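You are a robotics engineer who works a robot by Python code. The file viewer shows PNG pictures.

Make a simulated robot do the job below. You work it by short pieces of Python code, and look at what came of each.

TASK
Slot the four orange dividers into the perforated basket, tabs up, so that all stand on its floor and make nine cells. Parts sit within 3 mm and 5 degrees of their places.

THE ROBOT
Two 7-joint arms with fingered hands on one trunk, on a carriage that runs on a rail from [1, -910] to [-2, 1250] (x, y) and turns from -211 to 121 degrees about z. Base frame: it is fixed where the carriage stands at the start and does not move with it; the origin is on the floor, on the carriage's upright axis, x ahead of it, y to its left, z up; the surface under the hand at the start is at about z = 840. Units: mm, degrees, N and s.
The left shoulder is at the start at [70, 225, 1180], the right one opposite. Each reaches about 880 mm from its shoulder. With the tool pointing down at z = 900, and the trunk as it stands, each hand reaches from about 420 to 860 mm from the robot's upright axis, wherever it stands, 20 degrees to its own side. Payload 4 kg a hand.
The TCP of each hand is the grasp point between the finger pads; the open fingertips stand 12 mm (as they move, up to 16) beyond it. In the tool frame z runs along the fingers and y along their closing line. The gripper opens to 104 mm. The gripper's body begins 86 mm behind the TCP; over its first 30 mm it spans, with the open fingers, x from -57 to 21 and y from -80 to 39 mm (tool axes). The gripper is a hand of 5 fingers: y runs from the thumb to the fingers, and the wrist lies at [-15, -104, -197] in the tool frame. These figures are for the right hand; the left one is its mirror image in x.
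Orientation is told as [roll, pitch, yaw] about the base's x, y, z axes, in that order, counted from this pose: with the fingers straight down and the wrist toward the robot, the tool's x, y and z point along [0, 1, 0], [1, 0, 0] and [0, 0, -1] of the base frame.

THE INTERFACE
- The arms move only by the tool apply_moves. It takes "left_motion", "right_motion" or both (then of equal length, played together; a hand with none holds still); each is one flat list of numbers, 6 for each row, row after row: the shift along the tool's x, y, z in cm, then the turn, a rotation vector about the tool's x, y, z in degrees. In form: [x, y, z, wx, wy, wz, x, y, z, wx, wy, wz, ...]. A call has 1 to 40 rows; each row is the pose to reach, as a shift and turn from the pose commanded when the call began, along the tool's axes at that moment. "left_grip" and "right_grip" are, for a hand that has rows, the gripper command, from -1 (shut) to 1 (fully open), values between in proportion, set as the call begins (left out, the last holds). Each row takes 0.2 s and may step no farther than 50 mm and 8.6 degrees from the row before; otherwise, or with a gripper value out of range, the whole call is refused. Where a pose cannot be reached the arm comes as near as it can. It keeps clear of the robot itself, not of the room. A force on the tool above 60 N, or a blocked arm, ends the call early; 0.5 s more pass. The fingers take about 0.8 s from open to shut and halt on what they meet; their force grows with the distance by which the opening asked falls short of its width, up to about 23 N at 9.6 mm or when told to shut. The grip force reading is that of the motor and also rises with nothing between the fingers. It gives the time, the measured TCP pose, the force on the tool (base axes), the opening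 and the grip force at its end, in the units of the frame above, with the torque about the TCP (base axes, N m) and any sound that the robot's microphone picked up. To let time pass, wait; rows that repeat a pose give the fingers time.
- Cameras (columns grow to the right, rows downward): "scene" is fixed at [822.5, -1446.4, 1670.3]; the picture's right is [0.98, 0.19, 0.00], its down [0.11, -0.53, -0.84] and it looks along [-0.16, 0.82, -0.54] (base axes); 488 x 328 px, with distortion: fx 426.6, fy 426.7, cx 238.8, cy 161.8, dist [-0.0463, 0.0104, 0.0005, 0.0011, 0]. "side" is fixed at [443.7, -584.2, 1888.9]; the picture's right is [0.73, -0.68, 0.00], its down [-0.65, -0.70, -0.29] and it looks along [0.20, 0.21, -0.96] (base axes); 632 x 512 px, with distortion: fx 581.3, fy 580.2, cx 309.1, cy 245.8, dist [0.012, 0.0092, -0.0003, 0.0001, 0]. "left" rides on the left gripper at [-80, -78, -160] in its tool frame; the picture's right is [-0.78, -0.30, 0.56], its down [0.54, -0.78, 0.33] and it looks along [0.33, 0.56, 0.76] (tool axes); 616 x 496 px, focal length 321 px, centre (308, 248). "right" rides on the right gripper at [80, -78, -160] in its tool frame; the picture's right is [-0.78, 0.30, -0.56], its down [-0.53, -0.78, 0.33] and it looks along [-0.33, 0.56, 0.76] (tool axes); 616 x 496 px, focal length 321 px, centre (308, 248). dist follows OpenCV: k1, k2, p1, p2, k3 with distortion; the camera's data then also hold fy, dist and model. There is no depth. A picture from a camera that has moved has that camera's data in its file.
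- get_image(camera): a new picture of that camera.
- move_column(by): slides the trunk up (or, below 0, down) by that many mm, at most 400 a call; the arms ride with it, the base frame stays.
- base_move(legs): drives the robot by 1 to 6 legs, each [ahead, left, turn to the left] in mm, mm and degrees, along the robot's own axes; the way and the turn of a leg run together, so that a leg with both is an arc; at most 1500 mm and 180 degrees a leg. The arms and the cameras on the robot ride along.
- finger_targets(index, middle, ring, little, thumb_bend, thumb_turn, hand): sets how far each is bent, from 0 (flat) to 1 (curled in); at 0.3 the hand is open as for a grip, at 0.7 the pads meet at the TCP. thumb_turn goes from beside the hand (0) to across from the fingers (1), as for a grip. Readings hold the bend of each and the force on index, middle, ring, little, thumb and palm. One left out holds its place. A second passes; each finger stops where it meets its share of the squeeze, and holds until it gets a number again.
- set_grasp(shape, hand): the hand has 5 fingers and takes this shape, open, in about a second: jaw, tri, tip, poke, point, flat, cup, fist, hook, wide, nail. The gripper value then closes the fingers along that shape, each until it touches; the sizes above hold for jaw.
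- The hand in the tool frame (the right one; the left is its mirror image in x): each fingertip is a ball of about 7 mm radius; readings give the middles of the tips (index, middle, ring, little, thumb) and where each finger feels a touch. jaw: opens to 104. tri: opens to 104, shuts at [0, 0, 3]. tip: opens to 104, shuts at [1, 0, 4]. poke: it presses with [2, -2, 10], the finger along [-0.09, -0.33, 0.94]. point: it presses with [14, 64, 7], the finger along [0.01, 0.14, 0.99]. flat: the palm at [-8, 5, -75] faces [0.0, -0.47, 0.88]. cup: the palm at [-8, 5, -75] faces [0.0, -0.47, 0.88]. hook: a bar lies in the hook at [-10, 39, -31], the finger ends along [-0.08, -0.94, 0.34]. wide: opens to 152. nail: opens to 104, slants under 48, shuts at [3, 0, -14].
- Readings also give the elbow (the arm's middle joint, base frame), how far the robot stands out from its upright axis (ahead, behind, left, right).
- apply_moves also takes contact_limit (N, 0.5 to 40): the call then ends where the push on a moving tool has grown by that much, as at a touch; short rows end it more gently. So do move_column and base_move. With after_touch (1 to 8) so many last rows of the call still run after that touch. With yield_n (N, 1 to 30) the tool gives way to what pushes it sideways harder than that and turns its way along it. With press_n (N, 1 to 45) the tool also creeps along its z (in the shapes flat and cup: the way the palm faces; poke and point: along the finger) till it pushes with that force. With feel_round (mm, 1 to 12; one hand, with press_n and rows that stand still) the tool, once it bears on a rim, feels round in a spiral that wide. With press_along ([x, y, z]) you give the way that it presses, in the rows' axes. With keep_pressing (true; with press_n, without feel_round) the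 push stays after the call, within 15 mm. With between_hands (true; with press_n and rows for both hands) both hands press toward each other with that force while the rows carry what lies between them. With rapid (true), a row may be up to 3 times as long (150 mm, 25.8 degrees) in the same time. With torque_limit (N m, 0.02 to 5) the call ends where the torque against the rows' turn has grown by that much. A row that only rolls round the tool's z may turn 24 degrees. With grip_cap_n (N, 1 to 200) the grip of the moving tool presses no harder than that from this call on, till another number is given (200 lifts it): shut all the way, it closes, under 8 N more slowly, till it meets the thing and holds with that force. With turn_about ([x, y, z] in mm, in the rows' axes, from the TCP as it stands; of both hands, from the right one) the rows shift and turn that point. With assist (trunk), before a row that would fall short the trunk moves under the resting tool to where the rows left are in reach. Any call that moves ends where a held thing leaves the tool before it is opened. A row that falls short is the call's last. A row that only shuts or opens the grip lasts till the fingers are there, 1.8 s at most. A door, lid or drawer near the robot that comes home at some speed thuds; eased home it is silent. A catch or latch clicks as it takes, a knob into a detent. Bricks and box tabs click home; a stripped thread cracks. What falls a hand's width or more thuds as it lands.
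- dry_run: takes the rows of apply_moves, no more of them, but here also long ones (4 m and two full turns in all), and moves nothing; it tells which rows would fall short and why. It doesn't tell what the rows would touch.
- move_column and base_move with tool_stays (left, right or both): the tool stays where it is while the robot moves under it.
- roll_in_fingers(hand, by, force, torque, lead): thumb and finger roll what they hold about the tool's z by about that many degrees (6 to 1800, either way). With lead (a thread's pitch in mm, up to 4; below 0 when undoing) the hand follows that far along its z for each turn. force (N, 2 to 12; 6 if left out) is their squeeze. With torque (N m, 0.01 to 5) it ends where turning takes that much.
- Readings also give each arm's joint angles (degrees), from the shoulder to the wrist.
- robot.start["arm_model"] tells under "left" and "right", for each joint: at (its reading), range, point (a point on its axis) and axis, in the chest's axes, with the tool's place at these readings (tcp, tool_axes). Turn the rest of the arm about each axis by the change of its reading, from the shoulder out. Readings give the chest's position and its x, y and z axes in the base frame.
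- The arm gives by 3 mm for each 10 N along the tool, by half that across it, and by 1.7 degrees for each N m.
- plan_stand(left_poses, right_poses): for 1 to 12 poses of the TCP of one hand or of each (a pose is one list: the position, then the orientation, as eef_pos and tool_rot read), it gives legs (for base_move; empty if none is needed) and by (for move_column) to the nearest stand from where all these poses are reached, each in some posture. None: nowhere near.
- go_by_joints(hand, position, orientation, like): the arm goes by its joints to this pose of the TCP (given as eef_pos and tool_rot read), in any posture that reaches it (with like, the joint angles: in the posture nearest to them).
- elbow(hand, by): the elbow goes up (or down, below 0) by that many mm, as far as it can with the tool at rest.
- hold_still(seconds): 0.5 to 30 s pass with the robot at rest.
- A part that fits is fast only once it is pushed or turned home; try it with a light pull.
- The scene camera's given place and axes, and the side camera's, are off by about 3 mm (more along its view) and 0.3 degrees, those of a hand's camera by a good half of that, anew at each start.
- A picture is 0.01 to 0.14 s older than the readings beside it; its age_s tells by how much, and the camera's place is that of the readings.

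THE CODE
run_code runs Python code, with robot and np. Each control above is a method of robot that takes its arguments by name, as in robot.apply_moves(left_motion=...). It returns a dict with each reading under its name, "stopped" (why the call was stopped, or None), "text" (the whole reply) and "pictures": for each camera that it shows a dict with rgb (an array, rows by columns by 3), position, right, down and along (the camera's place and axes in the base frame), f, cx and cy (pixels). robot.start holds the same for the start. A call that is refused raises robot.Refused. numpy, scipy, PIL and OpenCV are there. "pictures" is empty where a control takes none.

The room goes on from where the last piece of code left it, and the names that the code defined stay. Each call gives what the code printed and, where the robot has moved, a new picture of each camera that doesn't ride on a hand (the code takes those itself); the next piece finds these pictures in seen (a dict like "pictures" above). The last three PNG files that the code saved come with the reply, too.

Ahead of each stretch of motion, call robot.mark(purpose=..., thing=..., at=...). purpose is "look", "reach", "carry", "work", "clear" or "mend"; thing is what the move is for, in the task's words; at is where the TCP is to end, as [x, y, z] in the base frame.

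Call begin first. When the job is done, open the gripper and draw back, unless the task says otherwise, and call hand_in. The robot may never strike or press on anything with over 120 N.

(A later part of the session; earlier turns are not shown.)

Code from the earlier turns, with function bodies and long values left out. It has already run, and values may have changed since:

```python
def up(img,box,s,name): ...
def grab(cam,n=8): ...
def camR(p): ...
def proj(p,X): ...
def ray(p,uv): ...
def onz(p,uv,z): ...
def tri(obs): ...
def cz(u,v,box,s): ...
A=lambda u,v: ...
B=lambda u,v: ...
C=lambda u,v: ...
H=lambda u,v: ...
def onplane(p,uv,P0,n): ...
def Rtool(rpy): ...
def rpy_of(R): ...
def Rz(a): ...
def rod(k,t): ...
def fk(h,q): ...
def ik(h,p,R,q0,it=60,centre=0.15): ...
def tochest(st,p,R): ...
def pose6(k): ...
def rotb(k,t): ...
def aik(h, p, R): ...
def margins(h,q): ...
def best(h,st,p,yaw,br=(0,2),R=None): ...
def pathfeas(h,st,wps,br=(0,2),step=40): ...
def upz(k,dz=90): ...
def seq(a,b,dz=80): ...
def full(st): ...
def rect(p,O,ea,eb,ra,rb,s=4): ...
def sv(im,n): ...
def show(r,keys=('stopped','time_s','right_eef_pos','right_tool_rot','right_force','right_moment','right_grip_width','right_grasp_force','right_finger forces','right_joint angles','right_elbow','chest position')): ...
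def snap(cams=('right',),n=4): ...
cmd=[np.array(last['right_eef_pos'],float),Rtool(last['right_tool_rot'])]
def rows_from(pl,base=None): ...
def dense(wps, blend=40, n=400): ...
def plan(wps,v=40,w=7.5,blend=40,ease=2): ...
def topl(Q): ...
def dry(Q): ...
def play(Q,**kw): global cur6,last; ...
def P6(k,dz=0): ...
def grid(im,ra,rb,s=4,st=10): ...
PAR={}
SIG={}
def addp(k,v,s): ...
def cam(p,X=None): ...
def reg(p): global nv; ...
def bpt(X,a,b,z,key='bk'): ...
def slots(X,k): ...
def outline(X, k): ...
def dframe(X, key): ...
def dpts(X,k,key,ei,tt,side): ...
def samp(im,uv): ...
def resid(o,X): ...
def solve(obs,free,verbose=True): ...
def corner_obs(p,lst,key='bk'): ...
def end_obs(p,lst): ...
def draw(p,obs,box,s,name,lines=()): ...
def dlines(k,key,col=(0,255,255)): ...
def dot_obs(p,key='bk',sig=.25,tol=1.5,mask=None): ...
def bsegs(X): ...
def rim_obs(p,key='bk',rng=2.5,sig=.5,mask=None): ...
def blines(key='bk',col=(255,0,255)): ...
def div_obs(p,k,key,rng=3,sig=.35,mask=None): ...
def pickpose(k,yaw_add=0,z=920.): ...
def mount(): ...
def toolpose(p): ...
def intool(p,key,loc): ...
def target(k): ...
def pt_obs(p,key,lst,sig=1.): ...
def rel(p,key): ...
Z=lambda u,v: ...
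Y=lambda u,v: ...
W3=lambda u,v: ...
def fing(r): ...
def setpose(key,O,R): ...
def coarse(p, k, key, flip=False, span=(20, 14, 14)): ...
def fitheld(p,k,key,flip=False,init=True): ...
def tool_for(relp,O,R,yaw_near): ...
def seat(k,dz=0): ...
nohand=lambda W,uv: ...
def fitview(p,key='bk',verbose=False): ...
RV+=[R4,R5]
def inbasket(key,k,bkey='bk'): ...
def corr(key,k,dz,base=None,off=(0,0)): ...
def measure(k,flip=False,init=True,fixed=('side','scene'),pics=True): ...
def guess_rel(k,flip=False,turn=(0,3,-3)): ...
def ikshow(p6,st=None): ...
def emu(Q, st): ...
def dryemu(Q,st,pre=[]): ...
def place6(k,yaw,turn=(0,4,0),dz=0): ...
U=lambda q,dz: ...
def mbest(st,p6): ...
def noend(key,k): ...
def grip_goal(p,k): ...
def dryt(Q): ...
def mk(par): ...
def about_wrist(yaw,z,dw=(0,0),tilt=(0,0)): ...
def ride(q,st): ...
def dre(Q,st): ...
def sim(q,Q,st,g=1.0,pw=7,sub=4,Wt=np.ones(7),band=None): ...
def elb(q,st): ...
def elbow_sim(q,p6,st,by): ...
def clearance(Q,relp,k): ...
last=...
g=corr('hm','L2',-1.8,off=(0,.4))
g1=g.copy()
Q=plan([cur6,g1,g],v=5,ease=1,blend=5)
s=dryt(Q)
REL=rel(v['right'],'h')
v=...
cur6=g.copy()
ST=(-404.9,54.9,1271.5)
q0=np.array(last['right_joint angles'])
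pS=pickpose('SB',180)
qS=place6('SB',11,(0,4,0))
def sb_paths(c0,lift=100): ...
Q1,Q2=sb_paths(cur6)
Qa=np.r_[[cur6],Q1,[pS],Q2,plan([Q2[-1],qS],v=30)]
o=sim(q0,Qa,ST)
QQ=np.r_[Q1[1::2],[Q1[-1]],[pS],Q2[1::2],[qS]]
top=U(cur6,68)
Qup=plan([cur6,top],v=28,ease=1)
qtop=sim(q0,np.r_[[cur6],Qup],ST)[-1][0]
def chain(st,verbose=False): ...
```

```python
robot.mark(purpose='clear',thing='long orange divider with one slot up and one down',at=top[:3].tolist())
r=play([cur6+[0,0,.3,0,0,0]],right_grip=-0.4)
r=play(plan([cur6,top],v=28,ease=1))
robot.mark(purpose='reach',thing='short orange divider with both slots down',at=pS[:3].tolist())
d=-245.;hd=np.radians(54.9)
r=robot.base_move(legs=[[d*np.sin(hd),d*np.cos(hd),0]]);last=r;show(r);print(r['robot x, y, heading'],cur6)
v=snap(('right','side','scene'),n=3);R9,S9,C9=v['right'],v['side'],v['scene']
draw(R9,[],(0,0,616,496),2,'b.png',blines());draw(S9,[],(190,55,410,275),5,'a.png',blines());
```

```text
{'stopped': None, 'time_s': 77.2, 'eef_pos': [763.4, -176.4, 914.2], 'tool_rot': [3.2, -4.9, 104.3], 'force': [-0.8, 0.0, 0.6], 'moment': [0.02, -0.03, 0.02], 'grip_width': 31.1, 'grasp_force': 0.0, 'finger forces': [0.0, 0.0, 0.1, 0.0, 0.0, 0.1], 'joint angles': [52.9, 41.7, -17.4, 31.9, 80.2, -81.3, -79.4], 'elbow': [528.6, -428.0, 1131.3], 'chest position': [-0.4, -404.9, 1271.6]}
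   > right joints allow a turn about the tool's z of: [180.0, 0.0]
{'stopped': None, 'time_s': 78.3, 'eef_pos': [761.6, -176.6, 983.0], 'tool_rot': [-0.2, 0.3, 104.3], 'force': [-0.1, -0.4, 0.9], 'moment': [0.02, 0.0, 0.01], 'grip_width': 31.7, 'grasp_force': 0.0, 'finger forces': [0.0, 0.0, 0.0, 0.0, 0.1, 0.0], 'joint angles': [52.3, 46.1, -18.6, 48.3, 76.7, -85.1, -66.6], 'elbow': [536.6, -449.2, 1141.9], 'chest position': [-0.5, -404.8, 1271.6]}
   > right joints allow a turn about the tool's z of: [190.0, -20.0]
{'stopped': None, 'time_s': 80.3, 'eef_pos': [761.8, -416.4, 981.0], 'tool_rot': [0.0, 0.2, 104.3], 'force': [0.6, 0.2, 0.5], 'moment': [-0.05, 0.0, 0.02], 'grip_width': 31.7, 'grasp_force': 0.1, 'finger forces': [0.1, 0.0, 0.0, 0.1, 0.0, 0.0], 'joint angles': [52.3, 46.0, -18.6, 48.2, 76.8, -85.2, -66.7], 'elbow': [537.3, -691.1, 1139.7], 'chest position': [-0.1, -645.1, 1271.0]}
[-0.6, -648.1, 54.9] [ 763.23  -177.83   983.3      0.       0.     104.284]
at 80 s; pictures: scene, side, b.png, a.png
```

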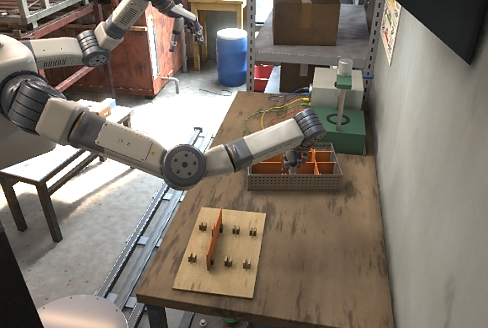

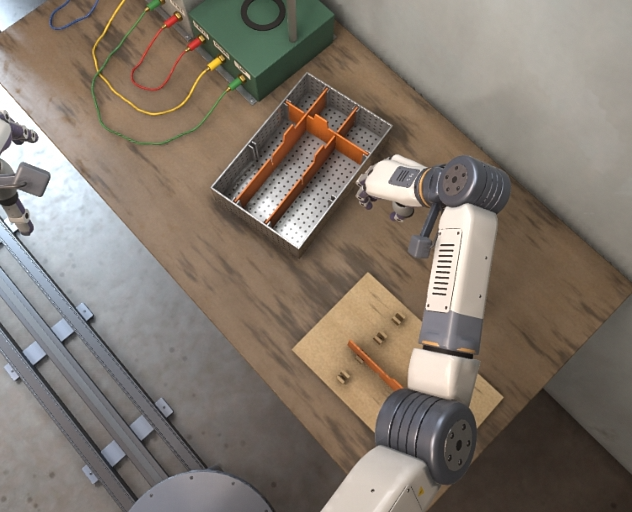

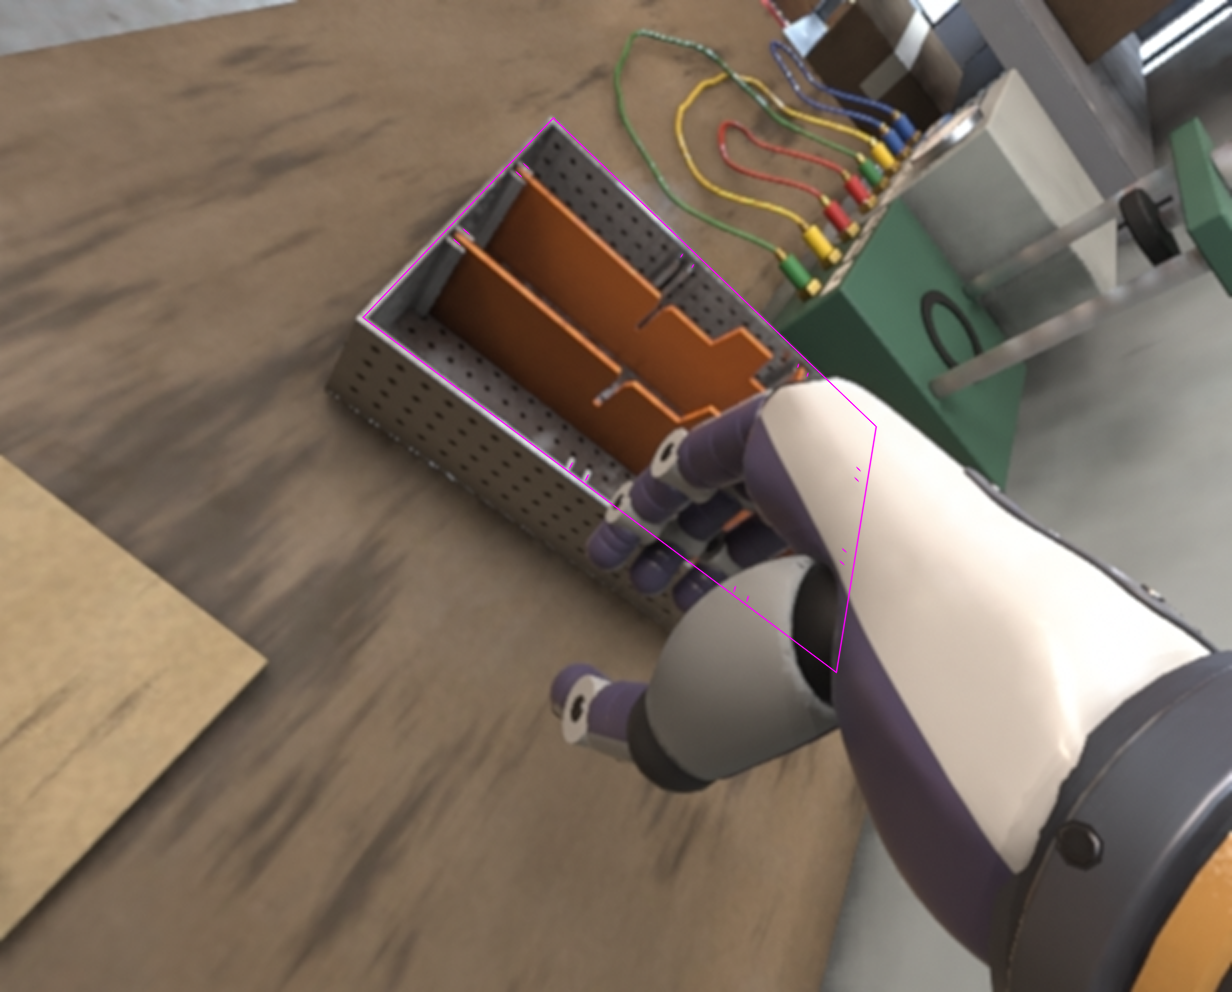

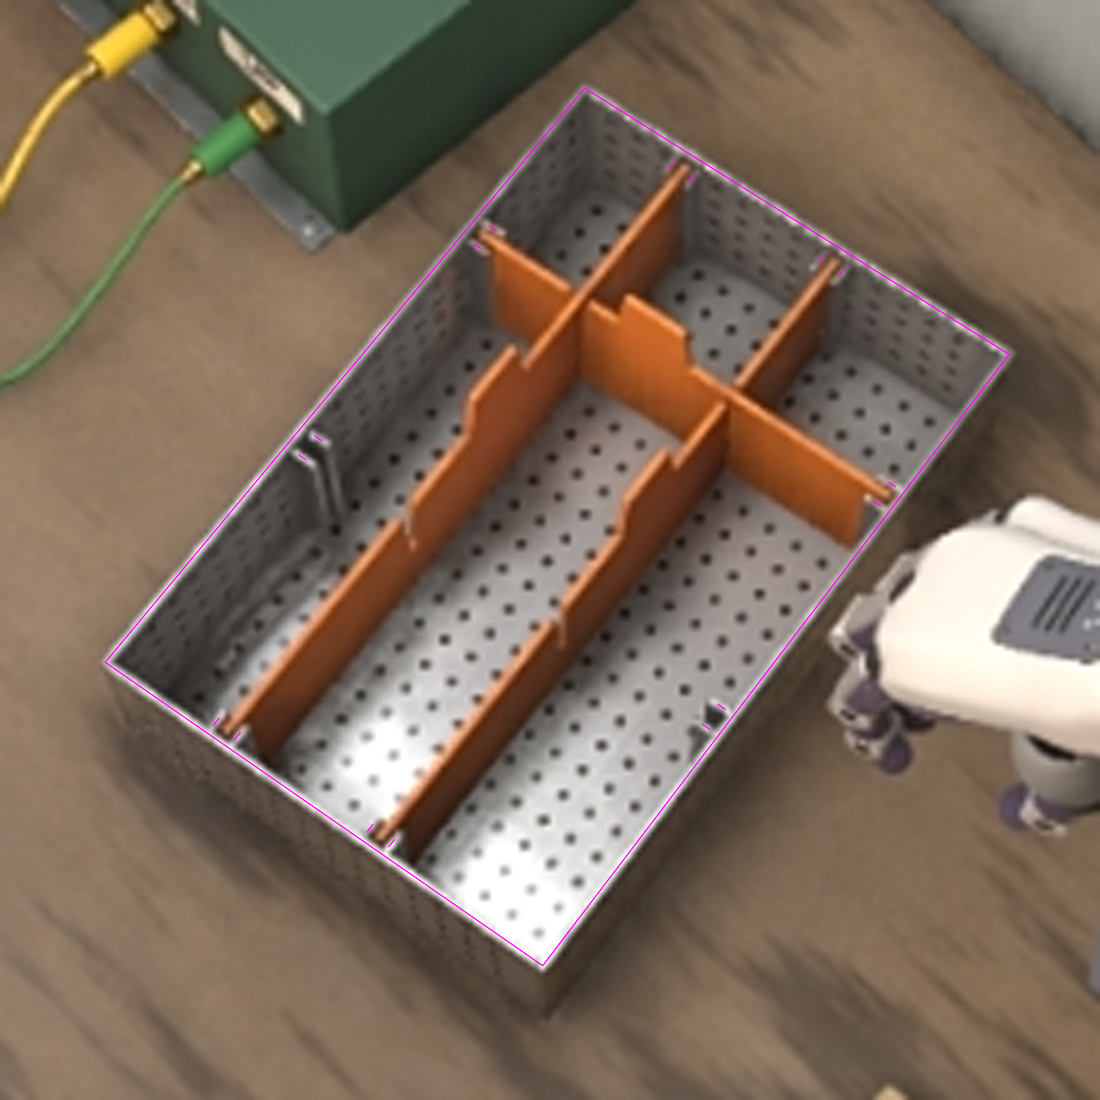

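```python
ob9=fitview(R9,verbose=True);RV.append(R9);t,Rt=toolpose(R9);print(t,rpy_of(Rt))
def seated(ps,ks):
    for k in ks:
        O,R=seat(k);setpose('s'+k,O,R);SIG['s'+k]=np.array([2,2,2,.5,1.5,1.])
    for rg in (3,2):
        os_=[div_obs(p,k,'s'+k,rng=rg,mask=noend('s'+k,k),sig=.35 if p['cam']!='scene' else .7) for p in ps for k in ks];solve(os_,['s'+k for k in ks],verbose=rg==2)
    for k in ks: inbasket('s'+k,k)
seated((R9,S9,C9),('L1','SA','L2'))
addp('bk2',PAR['bk'],20.);solve([dot_obs(S9,'bk2'),rim_obs(S9,'bk2')],['bk2']);print(PAR['bk'])
cur6=np.r_[(t+R9['tcp'])/2+[.5,0,.5],0,0,104.3];cmd[0]=cur6[:3].copy();cmd[1]=Rtool(cur6[3:]);ST=(-645.3,54.9,1271.)
Q1=plan([cur6,U(pS,60),U(pS,25)],v=36,w=8,blend=25,ease=2)
Q2=plan([pS,U(pS,100),U(qS,105),U(qS,84)],v=30,w=7.5,blend=[35,18],ease=2)
s=dryt(np.r_[Q1,[pS],Q2[1::2],[qS]]);print(len(Q1),s)
if s.startswith('every'):
    r=play(Q1,right_grip=-0.35)
    v=snap(('right',),n=3);R10=v['right'];reg(R10)
    for it in range(2):
        G10=[div_obs(R10,'SB','rSB',rng=4-2*it,mask=nohand)];solve(G10,[R10['vid']],verbose=it==1)
    print(toolpose(R10)[0],cur6,intool(R10,'rSB',[0,-13,81.7]))
    draw(R10,G10,(0,100,480,496),2,'b.png',dlines('SB','rSB'));
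```

```text
v25 [ 0.46 -0.24 -0.28 -0.06 -0.11 -0.01] +- [0.32 0.3  0.26 0.05 0.05 0.05]
[('right', 'dots', 19, 0.08), ('right', 'rim', 67, 0.13)]
[ 761.643 -416.909  982.149] [ -0.124   0.141 104.376]
sL1 [ 758.52 -250.2   843.31   -0.21   -0.08  101.26] +- [0.97 0.38 0.88 0.44 0.21 0.16]
sSA [ 828.18 -213.83  843.99   -0.      0.32   11.24] +- [0.69 0.95 1.76 0.47 0.25 0.26]
sL2 [ 744.3  -182.73  845.58   -0.28   -0.03  -78.48] +- [0.31 0.16 0.28 0.18 0.19 0.12]
[('right', 'L1', 1, 0.21), ('right', 'L2', 18, 0.24), ('side', 'L1', 53, 0.12), ('side', 'SA', 38, 0.08), ('side', 'L2', 64, 0.07), ('scene', 'L1', 6, 0.83), ('scene', 'SA', 5, 0.97), ('scene', 'L2', 12, 0.32)]
sL1 off seat (across, along, height): {'bot+': [0.4, -0.1, -0.9], 'bot-': [0.2, -0.1, 0.2], 'top+': [0.3, 0.2, 59.1], 'top-': [0.1, 0.2, 60.2]} turn [-0.21 -0.08 -0.04]
sSA off seat (across, along, height): {'bot+': [0.6, 0.3, 0.3], 'bot-': [0.4, 0.3, 0.4], 'top+': [0.9, 0.3, 60.3], 'top-': [0.8, 0.3, 60.4]} turn [-0.    0.32 -0.06]
sL2 off seat (across, along, height): {'bot+': [0.2, -0.7, 1.2], 'bot-': [1.4, -0.7, 2.7], 'top+': [0.2, -0.4, 61.2], 'top-': [1.3, -0.4, 62.7]} turn [-0.28 -0.03  0.23]
bk2 [ 754.18 -228.86   11.32] +- [0.04 0.04 0.02]
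[('side', 'dots', 180, 0.06), ('side', 'rim', 119, 0.08)]
[ 754.207 -228.884   11.293]
13 every row is in reach
{'stopped': None, 'time_s': 83.3, 'eef_pos': [586.1, -645.5, 946.2], 'tool_rot': [-0.2, 0.1, -177.4], 'force': [-0.5, -0.2, 0.5], 'moment': [0.05, -0.03, 0.0], 'grip_width': 34.3, 'grasp_force': 0.2, 'finger forces': [0.0, 0.0, 0.1, 0.1, 0.0, 0.0], 'joint angles': [7.2, 77.5, -16.6, 90.7, 108.1, -101.7, -122.7], 'elbow': [512.0, -888.7, 1197.4], 'chest position': [-0.1, -648.6, 1273.3]}
   > right joints allow a turn about the tool's z of: [150.0, -70.0]
v26 [ 0.2   0.4   0.53  0.01 -0.03  0.09] +- [0.3  0.27 0.43 0.07 0.07 0.07]
[('right', 'SB', 26, 0.09)]
[ 587.096 -645.669  946.43 ] [ 587.271 -642.714  945.       0.       0.     182.696] [-5.395 -0.309 15.833]
at 83 s; pictures: scene, side, b.png
```

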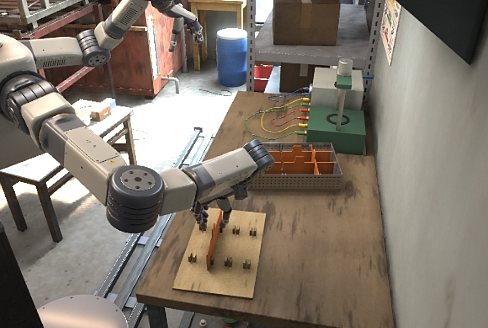

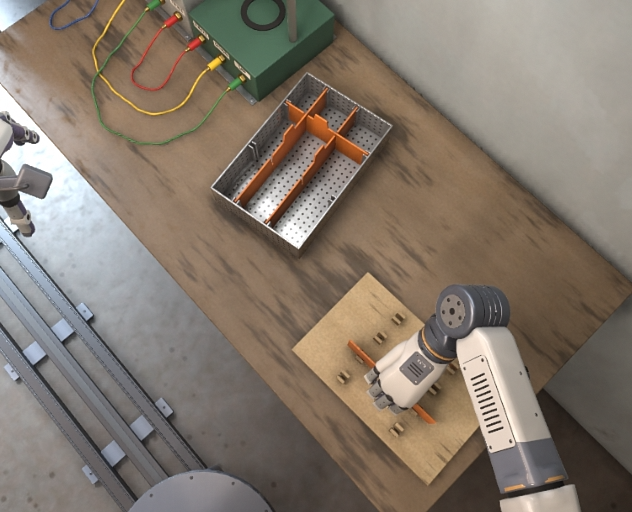

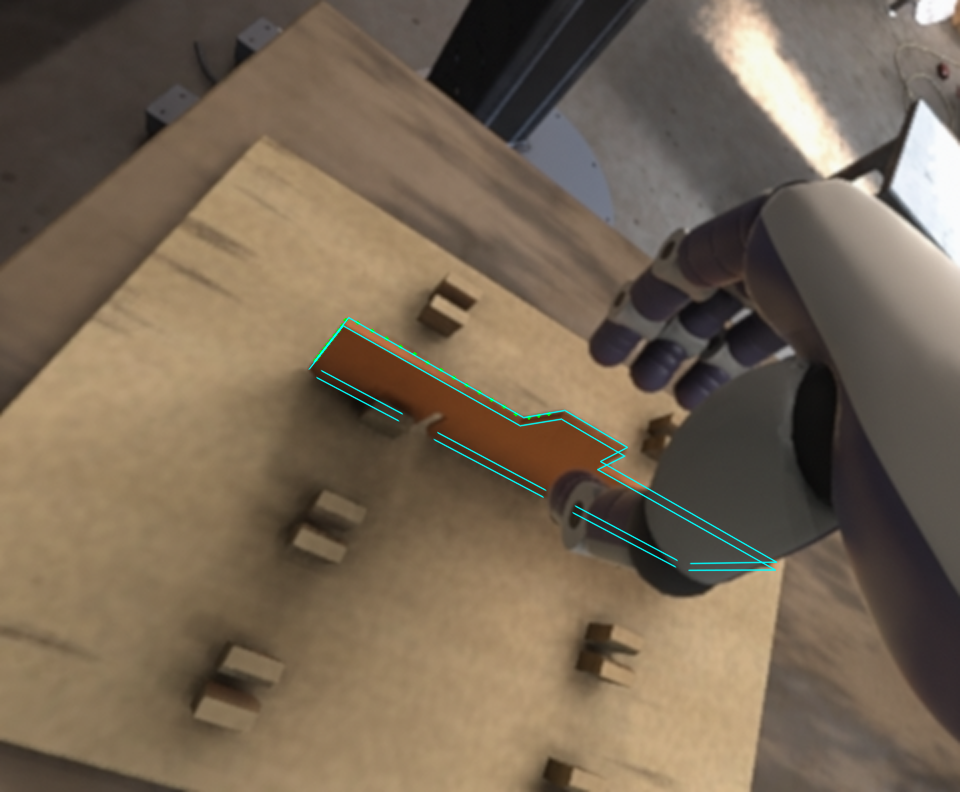

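```python
RV.append(R10)
t,Rt=toolpose(R10);cur6[:3]=t;cmd[0]=cur6[:3].copy()
g=grip_goal(R10,'SB');print(g)
r=play(plan([cur6,U(g,12),g],v=14,ease=1,blend=8))
r=play([cur6],right_grip=-1,grip_cap_n=9);fing(r)
v=snap(('right',),n=2);draw(v['right'],[],(100,180,460,430),3,'b.png',dlines('SB','rSB'));
REL=guess_rel('SB',True,(1,4,0));hv=tool_for(REL,*seat('SB',86),11);print(hv)
b=hv.copy();b[2]=1020
Q=plan([cur6,U(cur6,100),b,hv],v=30,w=7.5,blend=[35,15],ease=2);print(len(Q),dryt(list(Q)+[U(hv,-40),U(hv,-88)]))
```

```text
[ 587.267 -642.746  919.896    0.       0.     182.696]
{'stopped': None, 'time_s': 84.3, 'eef_pos': [588.6, -643.2, 917.9], 'tool_rot': [-0.1, 0.0, -177.5], 'force': [0.2, -1.3, -0.2], 'moment': [0.0, -0.01, 0.01], 'grip_width': 34.3, 'grasp_force': 0.1, 'finger forces': [0.0, 0.1, 0.0, 0.1, 0.0, 0.1], 'joint angles': [8.1, 74.0, -18.4, 88.3, 104.7, -101.2, -124.0], 'elbow': [508.2, -880.0, 1177.3], 'chest position': [0.4, -648.4, 1273.3]}
   > right joints allow a turn about the tool's z of: [150.0, -70.0]
{'stopped': None, 'time_s': 86.0, 'eef_pos': [588.3, -643.0, 918.1], 'tool_rot': [-0.1, 0.0, -177.4], 'force': [-0.5, 0.9, -1.0], 'moment': [0.01, 0.03, 0.0], 'grip_width': 0.3, 'grasp_force': 8.6, 'finger forces': [5.2, 1.7, 0.1, 0.1, 6.4, 0.0], 'joint angles': [8.1, 74.1, -18.3, 88.3, 104.7, -101.2, -124.0], 'elbow': [508.2, -880.0, 1177.3], 'chest position': [0.3, -648.4, 1273.3]}
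   > right joints allow a turn about the tool's z of: [150.0, -70.0]
t 86.0 tips [[6.6, 2.8, 3.8], [-11.1, 3.8, 3.3], [-27.8, 0.3, 0.3], [-0.4, -11.3, 2.1]] yaw -3.2 F [5.2, 1.7, 0.1, 0.1, 6.4, 0.0] touch [[6.5, -1.3, 4.4], [-11.8, -2.0, 3.6], None, None, [-0.5, -4.5, 2.1]] bend [0.71, 0.71, 0.72, 0.72, 0.67, 1.0]
[ 718.651 -220.386 1000.689   -1.002   -3.999   11.363]
28 every row is in reach
at 86 s; pictures: scene, side, b.png
```

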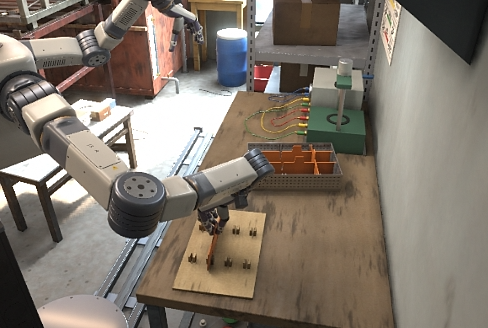

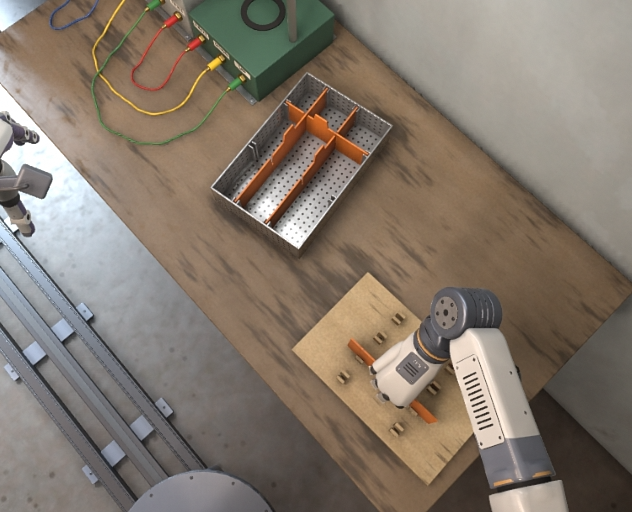

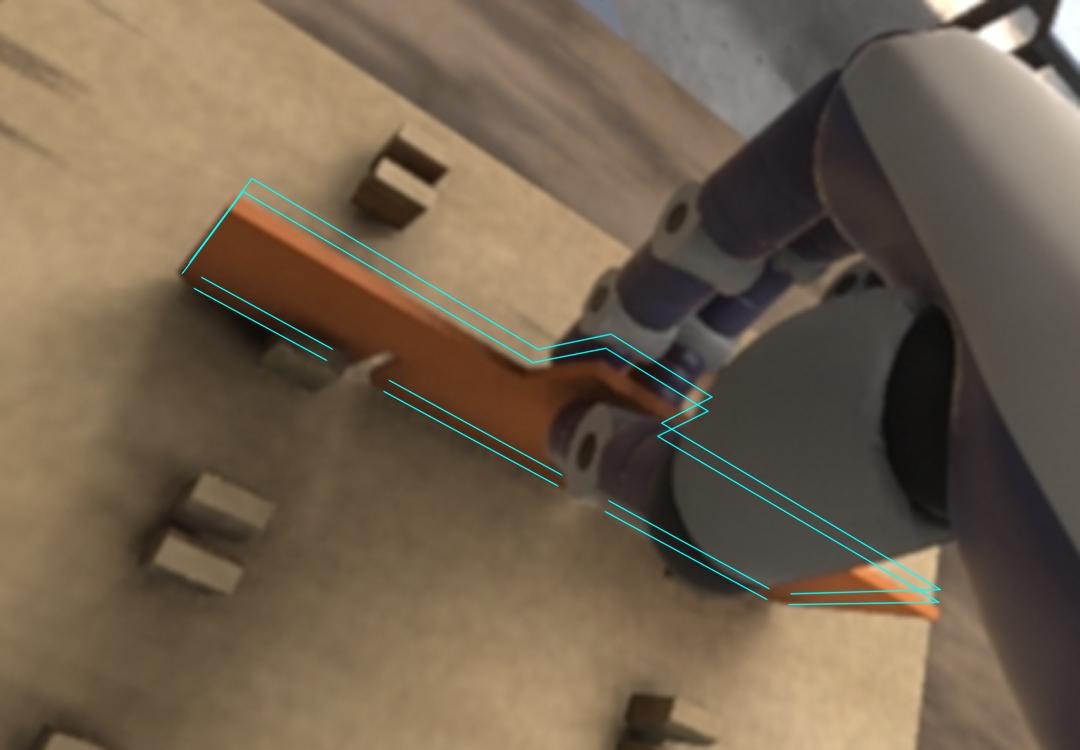

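```python
robot.mark(purpose='carry',thing='short orange divider with both slots down',at=U(hv,-86)[:3].tolist())
r=play(Q);fing(r)
if 'out of reach' not in r['text']:
    v=measure('SB',flip=True)
    draw(v['side'],[],(190,55,410,275),5,'a.png',dlines('SB','h'));
```

```text
{'stopped': None, 'time_s': 92.1, 'eef_pos': [717.1, -220.0, 1000.1], 'tool_rot': [-1.3, -4.3, 11.6], 'force': [-0.2, -0.1, 1.0], 'moment': [0.0, -0.02, 0.01], 'grip_width': 0.0, 'grasp_force': 8.9, 'finger forces': [5.6, 2.5, 0.1, 0.1, 8.2, 0.0], 'joint angles': [61.9, 21.2, -38.8, 53.9, 9.1, -80.7, 57.3], 'elbow': [480.7, -546.6, 1134.5], 'chest position': [0.6, -649.0, 1273.5]}
   > right joints allow a turn about the tool's z of: [30.0, -90.0]
t 92.1 tips [[6.6, 2.8, 3.8], [-11.1, 4.2, 4.5], [-27.8, 0.3, 0.3], [-0.7, -10.7, 3.3]] yaw -4.5 F [5.6, 2.5, 0.1, 0.1, 8.2, 0.0] touch [[5.9, -1.3, 4.6], [-11.4, -2.3, 2.9], None, None, [1.5, -4.5, 3.1]] bend [0.7, 0.71, 0.72, 0.72, 0.68, 1.0]
view [-0.67  0.64 -0.32 -0.02 -0.05 -0.03] [114, 68] [np.float64(0.11), np.float64(0.12)]
h [ 717.9  -236.08  928.01    1.21   -0.75 -167.42] n 66 res 0.18 | in tool: turn [-0.27 -4.98  1.1 ] tab top [ -2.2  -1.9 -10.7]
h off seat (across, along, height): {'bot+': [-0.1, -0.1, 86.4], 'bot-': [4.2, -0.0, 82.4], 'top+': [-0.8, -1.4, 146.4], 'top-': [3.5, -1.3, 142.4]} turn [ 1.21 -0.75  1.28]
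[42, 22] hs off seat (across, along, height): {'bot+': [-0.4, -0.1, 86.0], 'bot-': [4.2, -0.0, 81.4], 'top+': [-0.6, -1.6, 146.0], 'top-': [4.0, -1.5, 141.3]} turn [ 1.41 -0.22  1.4 ]
at 92 s; pictures: scene, side, b.png, a.png
```

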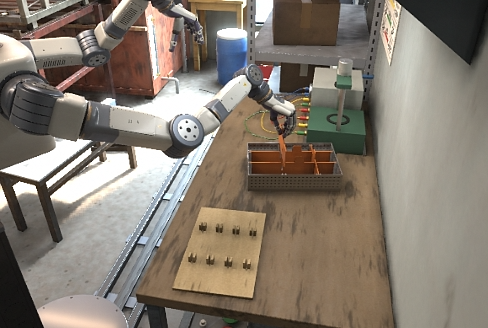

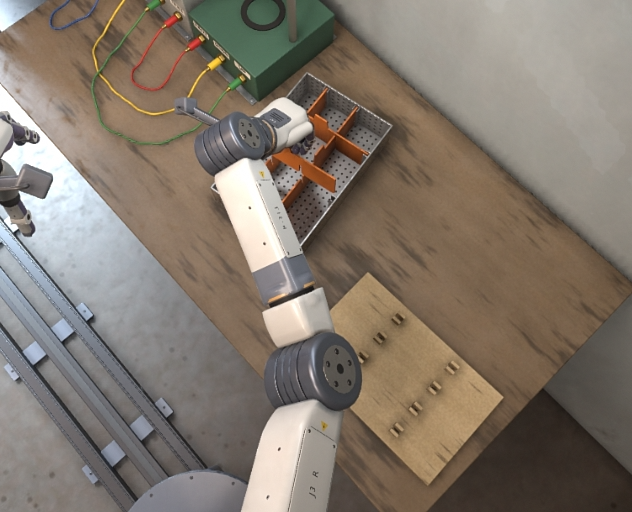

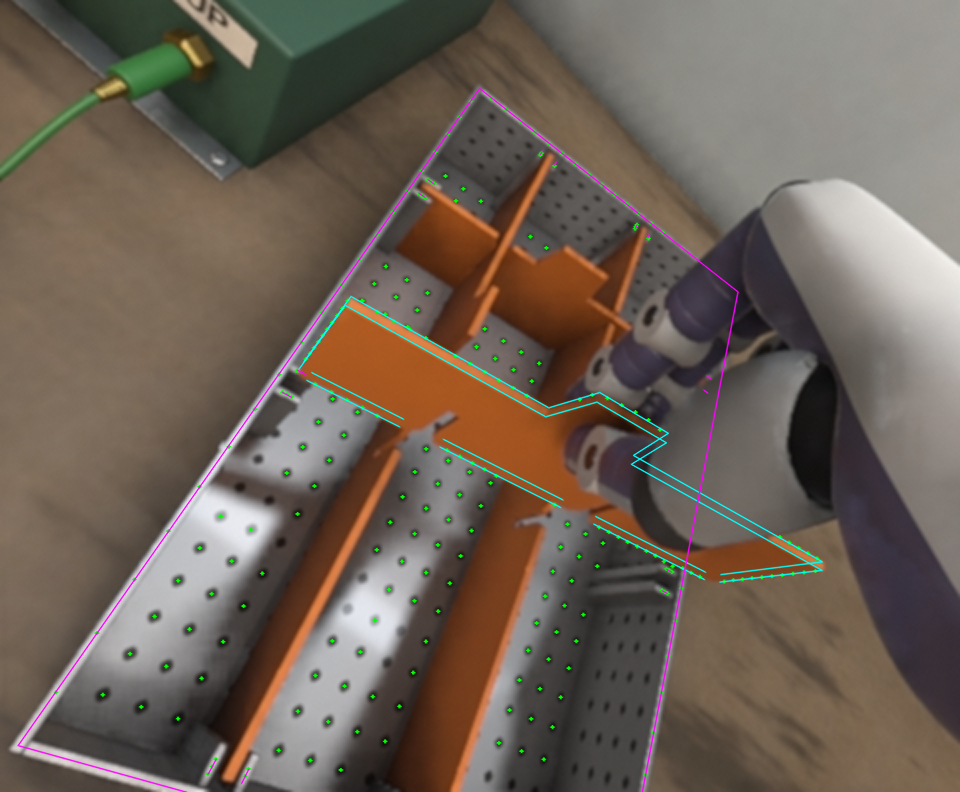

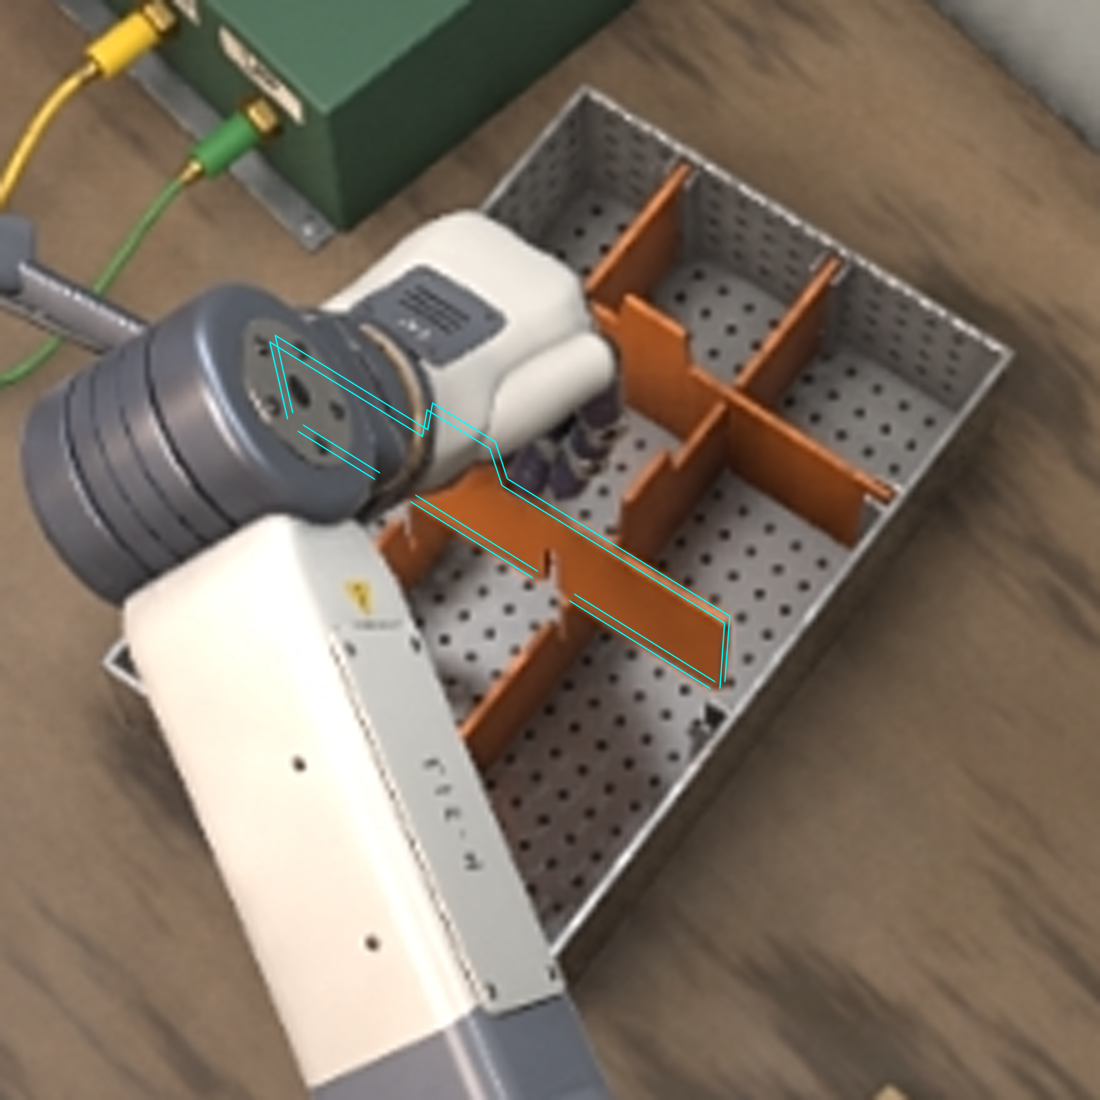

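```python
PAR['hm']=(PAR['h']*2+PAR['hs'])/3
g=corr('hm','SB',66,off=(.2,.3));print(cur6,g)
r=play(plan([cur6,g],v=8,w=1,ease=1));fing(r)
v=measure('SB',flip=True)
```

```text
[ 718.651 -220.386 1000.689   -1.002   -3.999   11.363] [ 720.464 -222.141  982.898    0.289   -4.545    9.94 ]
{'stopped': None, 'time_s': 93.3, 'eef_pos': [720.5, -221.7, 981.4], 'tool_rot': [0.3, -4.6, 9.9], 'force': [-0.8, 0.0, 0.2], 'moment': [-0.01, 0.0, -0.01], 'grip_width': 0.0, 'grasp_force': 8.9, 'finger forces': [5.7, 2.4, 0.0, 0.0, 8.1, 0.0], 'joint angles': [59.9, 21.4, -38.2, 53.8, 8.1, -78.6, 60.1], 'elbow': [479.8, -548.9, 1127.3], 'chest position': [0.4, -648.7, 1273.5]}
   > right joints allow a turn about the tool's z of: [30.0, -90.0]
t 93.3 tips [[6.6, 2.8, 3.8], [-11.1, 4.2, 4.5], [-27.8, 0.3, 0.3], [-0.7, -10.7, 3.3]] yaw -4.5 F [5.7, 2.4, 0.0, 0.0, 8.1, 0.0] touch [[5.6, -2.0, 4.3], [-10.4, -2.6, 2.6], None, None, [1.6, -5.1, 2.8]] bend [0.7, 0.71, 0.72, 0.72, 0.68, 1.0]
view [-1.1  -0.15  0.12 -0.08 -0.07  0.05] [111, 58] [np.float64(0.11), np.float64(0.12)]
h [ 720.19 -236.17  909.83   -0.43   -0.34 -168.93] n 66 res 0.16 | in tool: turn [-0.2  -5.03  1.11] tab top [ -2.1  -2.  -10.7]
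h off seat (across, along, height): {'bot+': [0.2, 0.5, 65.5], 'bot-': [-0.5, 0.5, 66.9], 'top+': [-0.1, 0.9, 125.5], 'top-': [-0.9, 0.9, 126.9]} turn [-0.43 -0.34 -0.22]
[39, 18] hs off seat (across, along, height): {'bot+': [-0.3, 0.2, 64.9], 'bot-': [0.2, 0.2, 66.3], 'top+': [-0.6, 0.6, 124.9], 'top-': [-0.1, 0.6, 126.3]} turn [-0.41 -0.33  0.14]
at 93 s; pictures: scene, side, b.png
```

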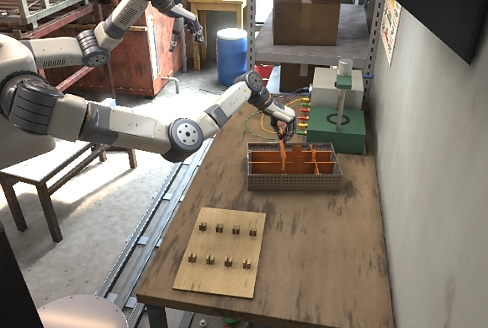

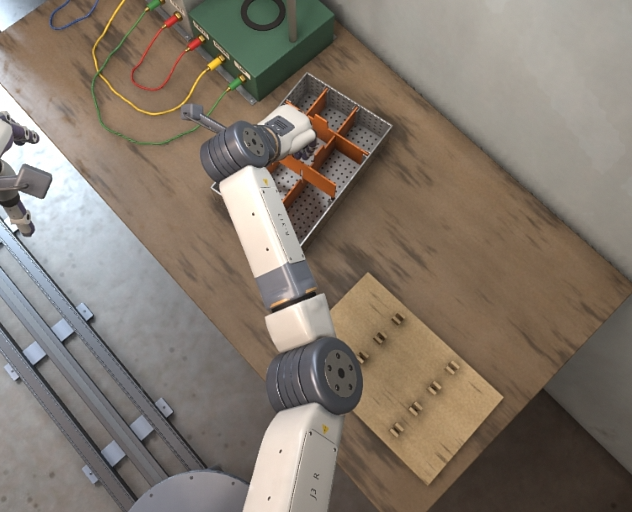

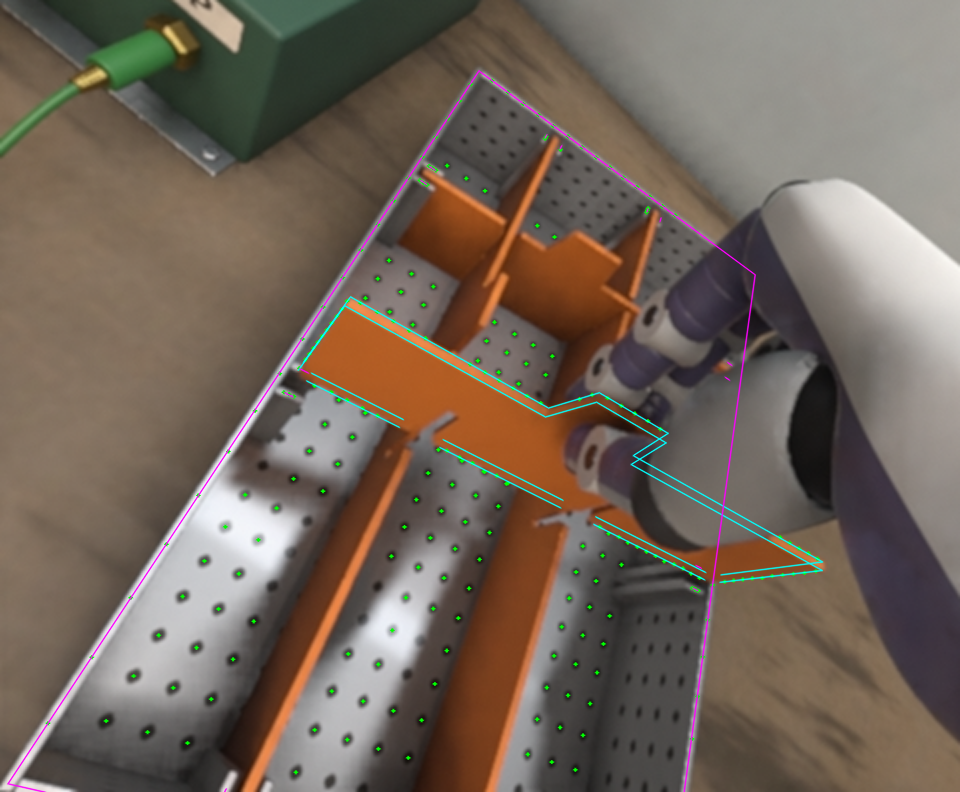

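```python
PAR['hm']=(PAR['h']*2+PAR['hs'])/3
g1=corr('hm','SB',62,off=(.2,.3));g2=corr('hm','SB',45,off=(.2,.3));print(cur6,g1,g2)
Q=[g1]+list(plan([g1,g2],v=5,ease=1))
r=play(Q,contact_limit=3);fing(r)
v=measure('SB',flip=True)
```

```text
[ 720.464 -222.141  982.898    0.289   -4.545    9.94 ] [ 719.585 -221.666  978.815   -0.127   -4.891   10.074] [ 719.585 -221.666  961.815   -0.127   -4.891   10.074]
{'stopped': None, 'time_s': 94.9, 'eef_pos': [719.1, -220.7, 959.8], 'tool_rot': [-0.1, -5.1, 9.9], 'force': [0.6, 0.2, -0.2], 'moment': [-0.04, 0.0, 0.01], 'grip_width': 0.0, 'grasp_force': 9.0, 'finger forces': [5.7, 2.5, 0.1, 0.0, 8.2, 0.0], 'joint angles': [59.3, 21.4, -40.9, 52.5, 8.4, -76.5, 62.2], 'elbow': [480.1, -554.7, 1121.6], 'chest position': [1.1, -647.9, 1271.6]}
   > right joints allow a turn about the tool's z of: [30.0, -90.0]
t 94.9 tips [[6.6, 2.8, 3.8], [-11.1, 4.2, 4.5], [-27.8, 0.3, 0.3], [-0.7, -10.7, 3.3]] yaw -4.5 F [5.7, 2.5, 0.1, 0.0, 8.2, 0.0] touch [[6.1, -2.2, 3.7], [-10.7, -2.8, 2.7], None, None, [1.2, -4.5, 2.7]] bend [0.7, 0.71, 0.72, 0.72, 0.68, 1.0]
view [-0.67  0.05  0.59 -0.02 -0.09  0.05] [106, 56] [np.float64(0.11), np.float64(0.12)]
h [ 719.7  -236.21  889.02    0.11    0.58 -168.71] n 70 res 0.17 | in tool: turn [-0.22 -4.65  1.34] tab top [ -2.2  -2.2 -11.1]
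h off seat (across, along, height): {'bot+': [0.3, 0.4, 45.6], 'bot-': [0.3, 0.4, 45.2], 'top+': [0.9, 0.3, 105.6], 'top-': [0.9, 0.3, 105.2]} turn [ 0.11  0.58 -0.  ]
[41, 11] hs off seat (across, along, height): {'bot+': [-0.2, 0.2, 45.4], 'bot-': [0.9, 0.2, 45.0], 'top+': [0.9, 0.1, 105.3], 'top-': [2.0, 0.1, 104.9]} turn [0.12 1.01 0.34]
at 95 s; pictures: scene, side, b.png
```

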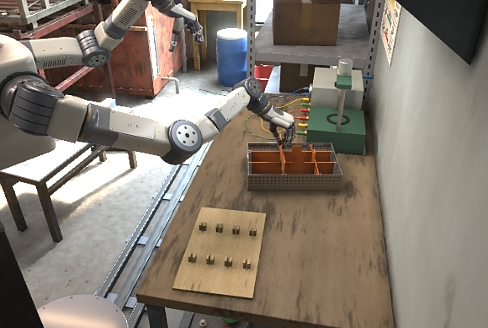

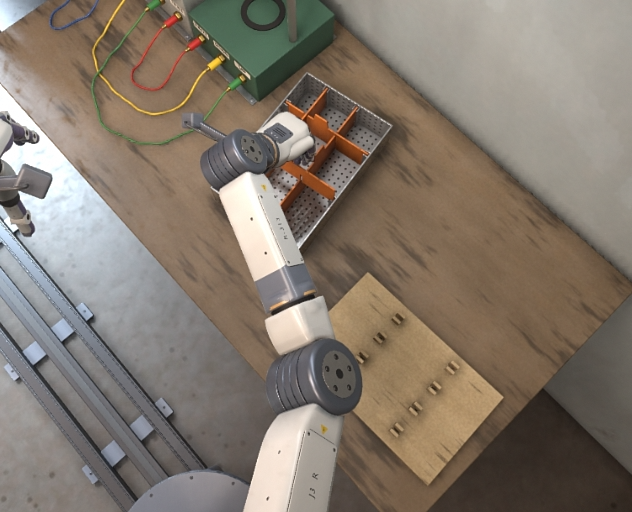

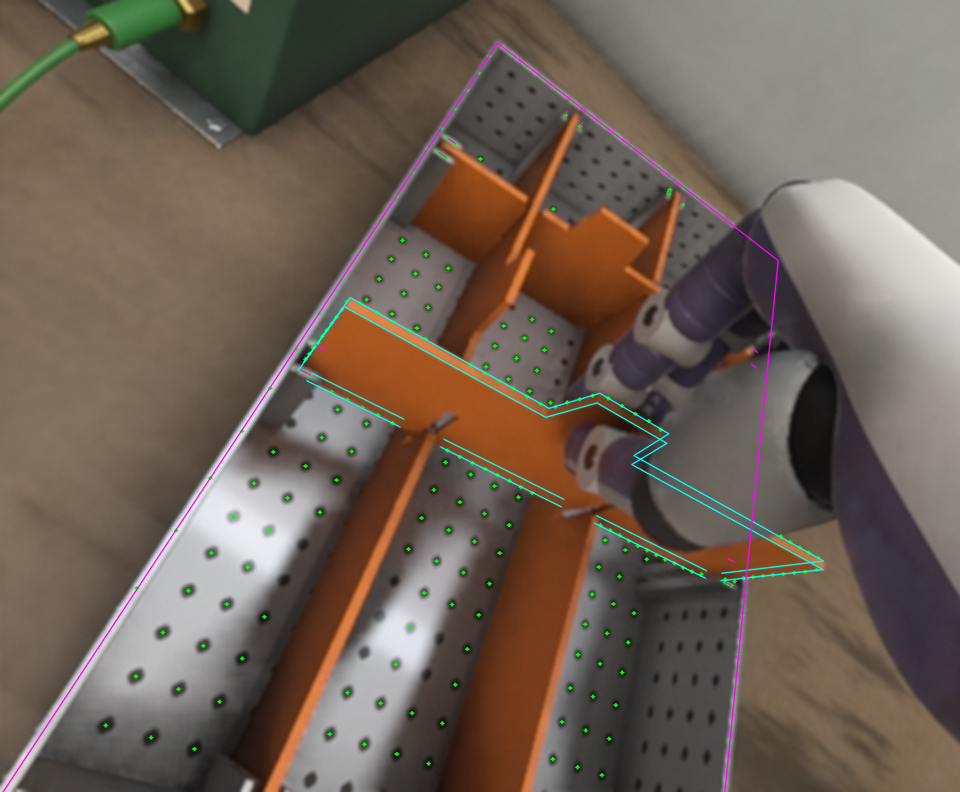

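```python
g=corr('h','SB',-1.8,off=(.2,.3));print(cur6,g)
g1=g.copy();g1[2]=cur6[2]-10
Q=plan([cur6,g1,g],v=5,ease=1,blend=5);s=dryt(Q);print(s)
REL=rel(v['right'],'h')
if s.startswith('every'):
    r=play(Q,contact_limit=3);fing(r)
    v=snap(('right','side','scene'),n=3);p=v['right'];ob=fitview(p);t,Rt=toolpose(p);setpose('h',t+Rt@REL[0],Rt@REL[1]);inbasket('h','SB')
    ls=[]
    for k in ('L1','L2','SA'):
        setpose('n'+k,*seat(k));ls+=dlines(k,'n'+k,(0,255,0))
    draw(p,[],(60,80,460,496),3,'b.png',dlines('SB','h'));draw(p,[],(60,80,460,496),3,'c.png',ls)
```

```text
[ 719.585 -221.666  961.815   -0.127   -4.891   10.074] [ 720.428 -221.502  914.63    -0.034   -4.311   10.069]
every row is in reach
{'stopped': None, 'time_s': 97.5, 'eef_pos': [720.5, -220.9, 915.2], 'tool_rot': [0.0, -4.6, 10.1], 'force': [-0.9, -0.4, 2.6], 'moment': [0.01, -0.01, -0.01], 'grip_width': 0.0, 'grasp_force': 8.9, 'finger forces': [5.8, 2.6, 0.0, 0.0, 8.4, 0.1], 'joint angles': [57.5, 19.3, -41.1, 46.1, 6.9, -70.2, 63.6], 'elbow': [467.3, -547.8, 1109.7], 'chest position': [0.1, -648.2, 1272.4]}
   > right joints allow a turn about the tool's z of: [20.0, -80.0]
t 97.5 tips [[6.6, 2.8, 3.8], [-11.1, 4.2, 4.5], [-27.8, 0.3, 0.3], [-0.7, -10.7, 3.3]] yaw -4.5 F [5.8, 2.6, 0.0, 0.0, 8.4, 0.1] touch [[5.4, -2.1, 3.9], [-11.7, -1.5, 3.2], None, None, [-0.1, -5.2, 3.0]] bend [0.7, 0.71, 0.72, 0.72, 0.68, 1.0]
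h off seat (across, along, height): {'bot+': [-0.5, -0.0, 0.3], 'bot-': [-0.4, -0.0, 0.3], 'top+': [-0.4, -0.0, 60.3], 'top-': [-0.3, -0.0, 60.3]} turn [0.02 0.13 0.03]
at 97 s; pictures: scene, side, b.png, c.png
```

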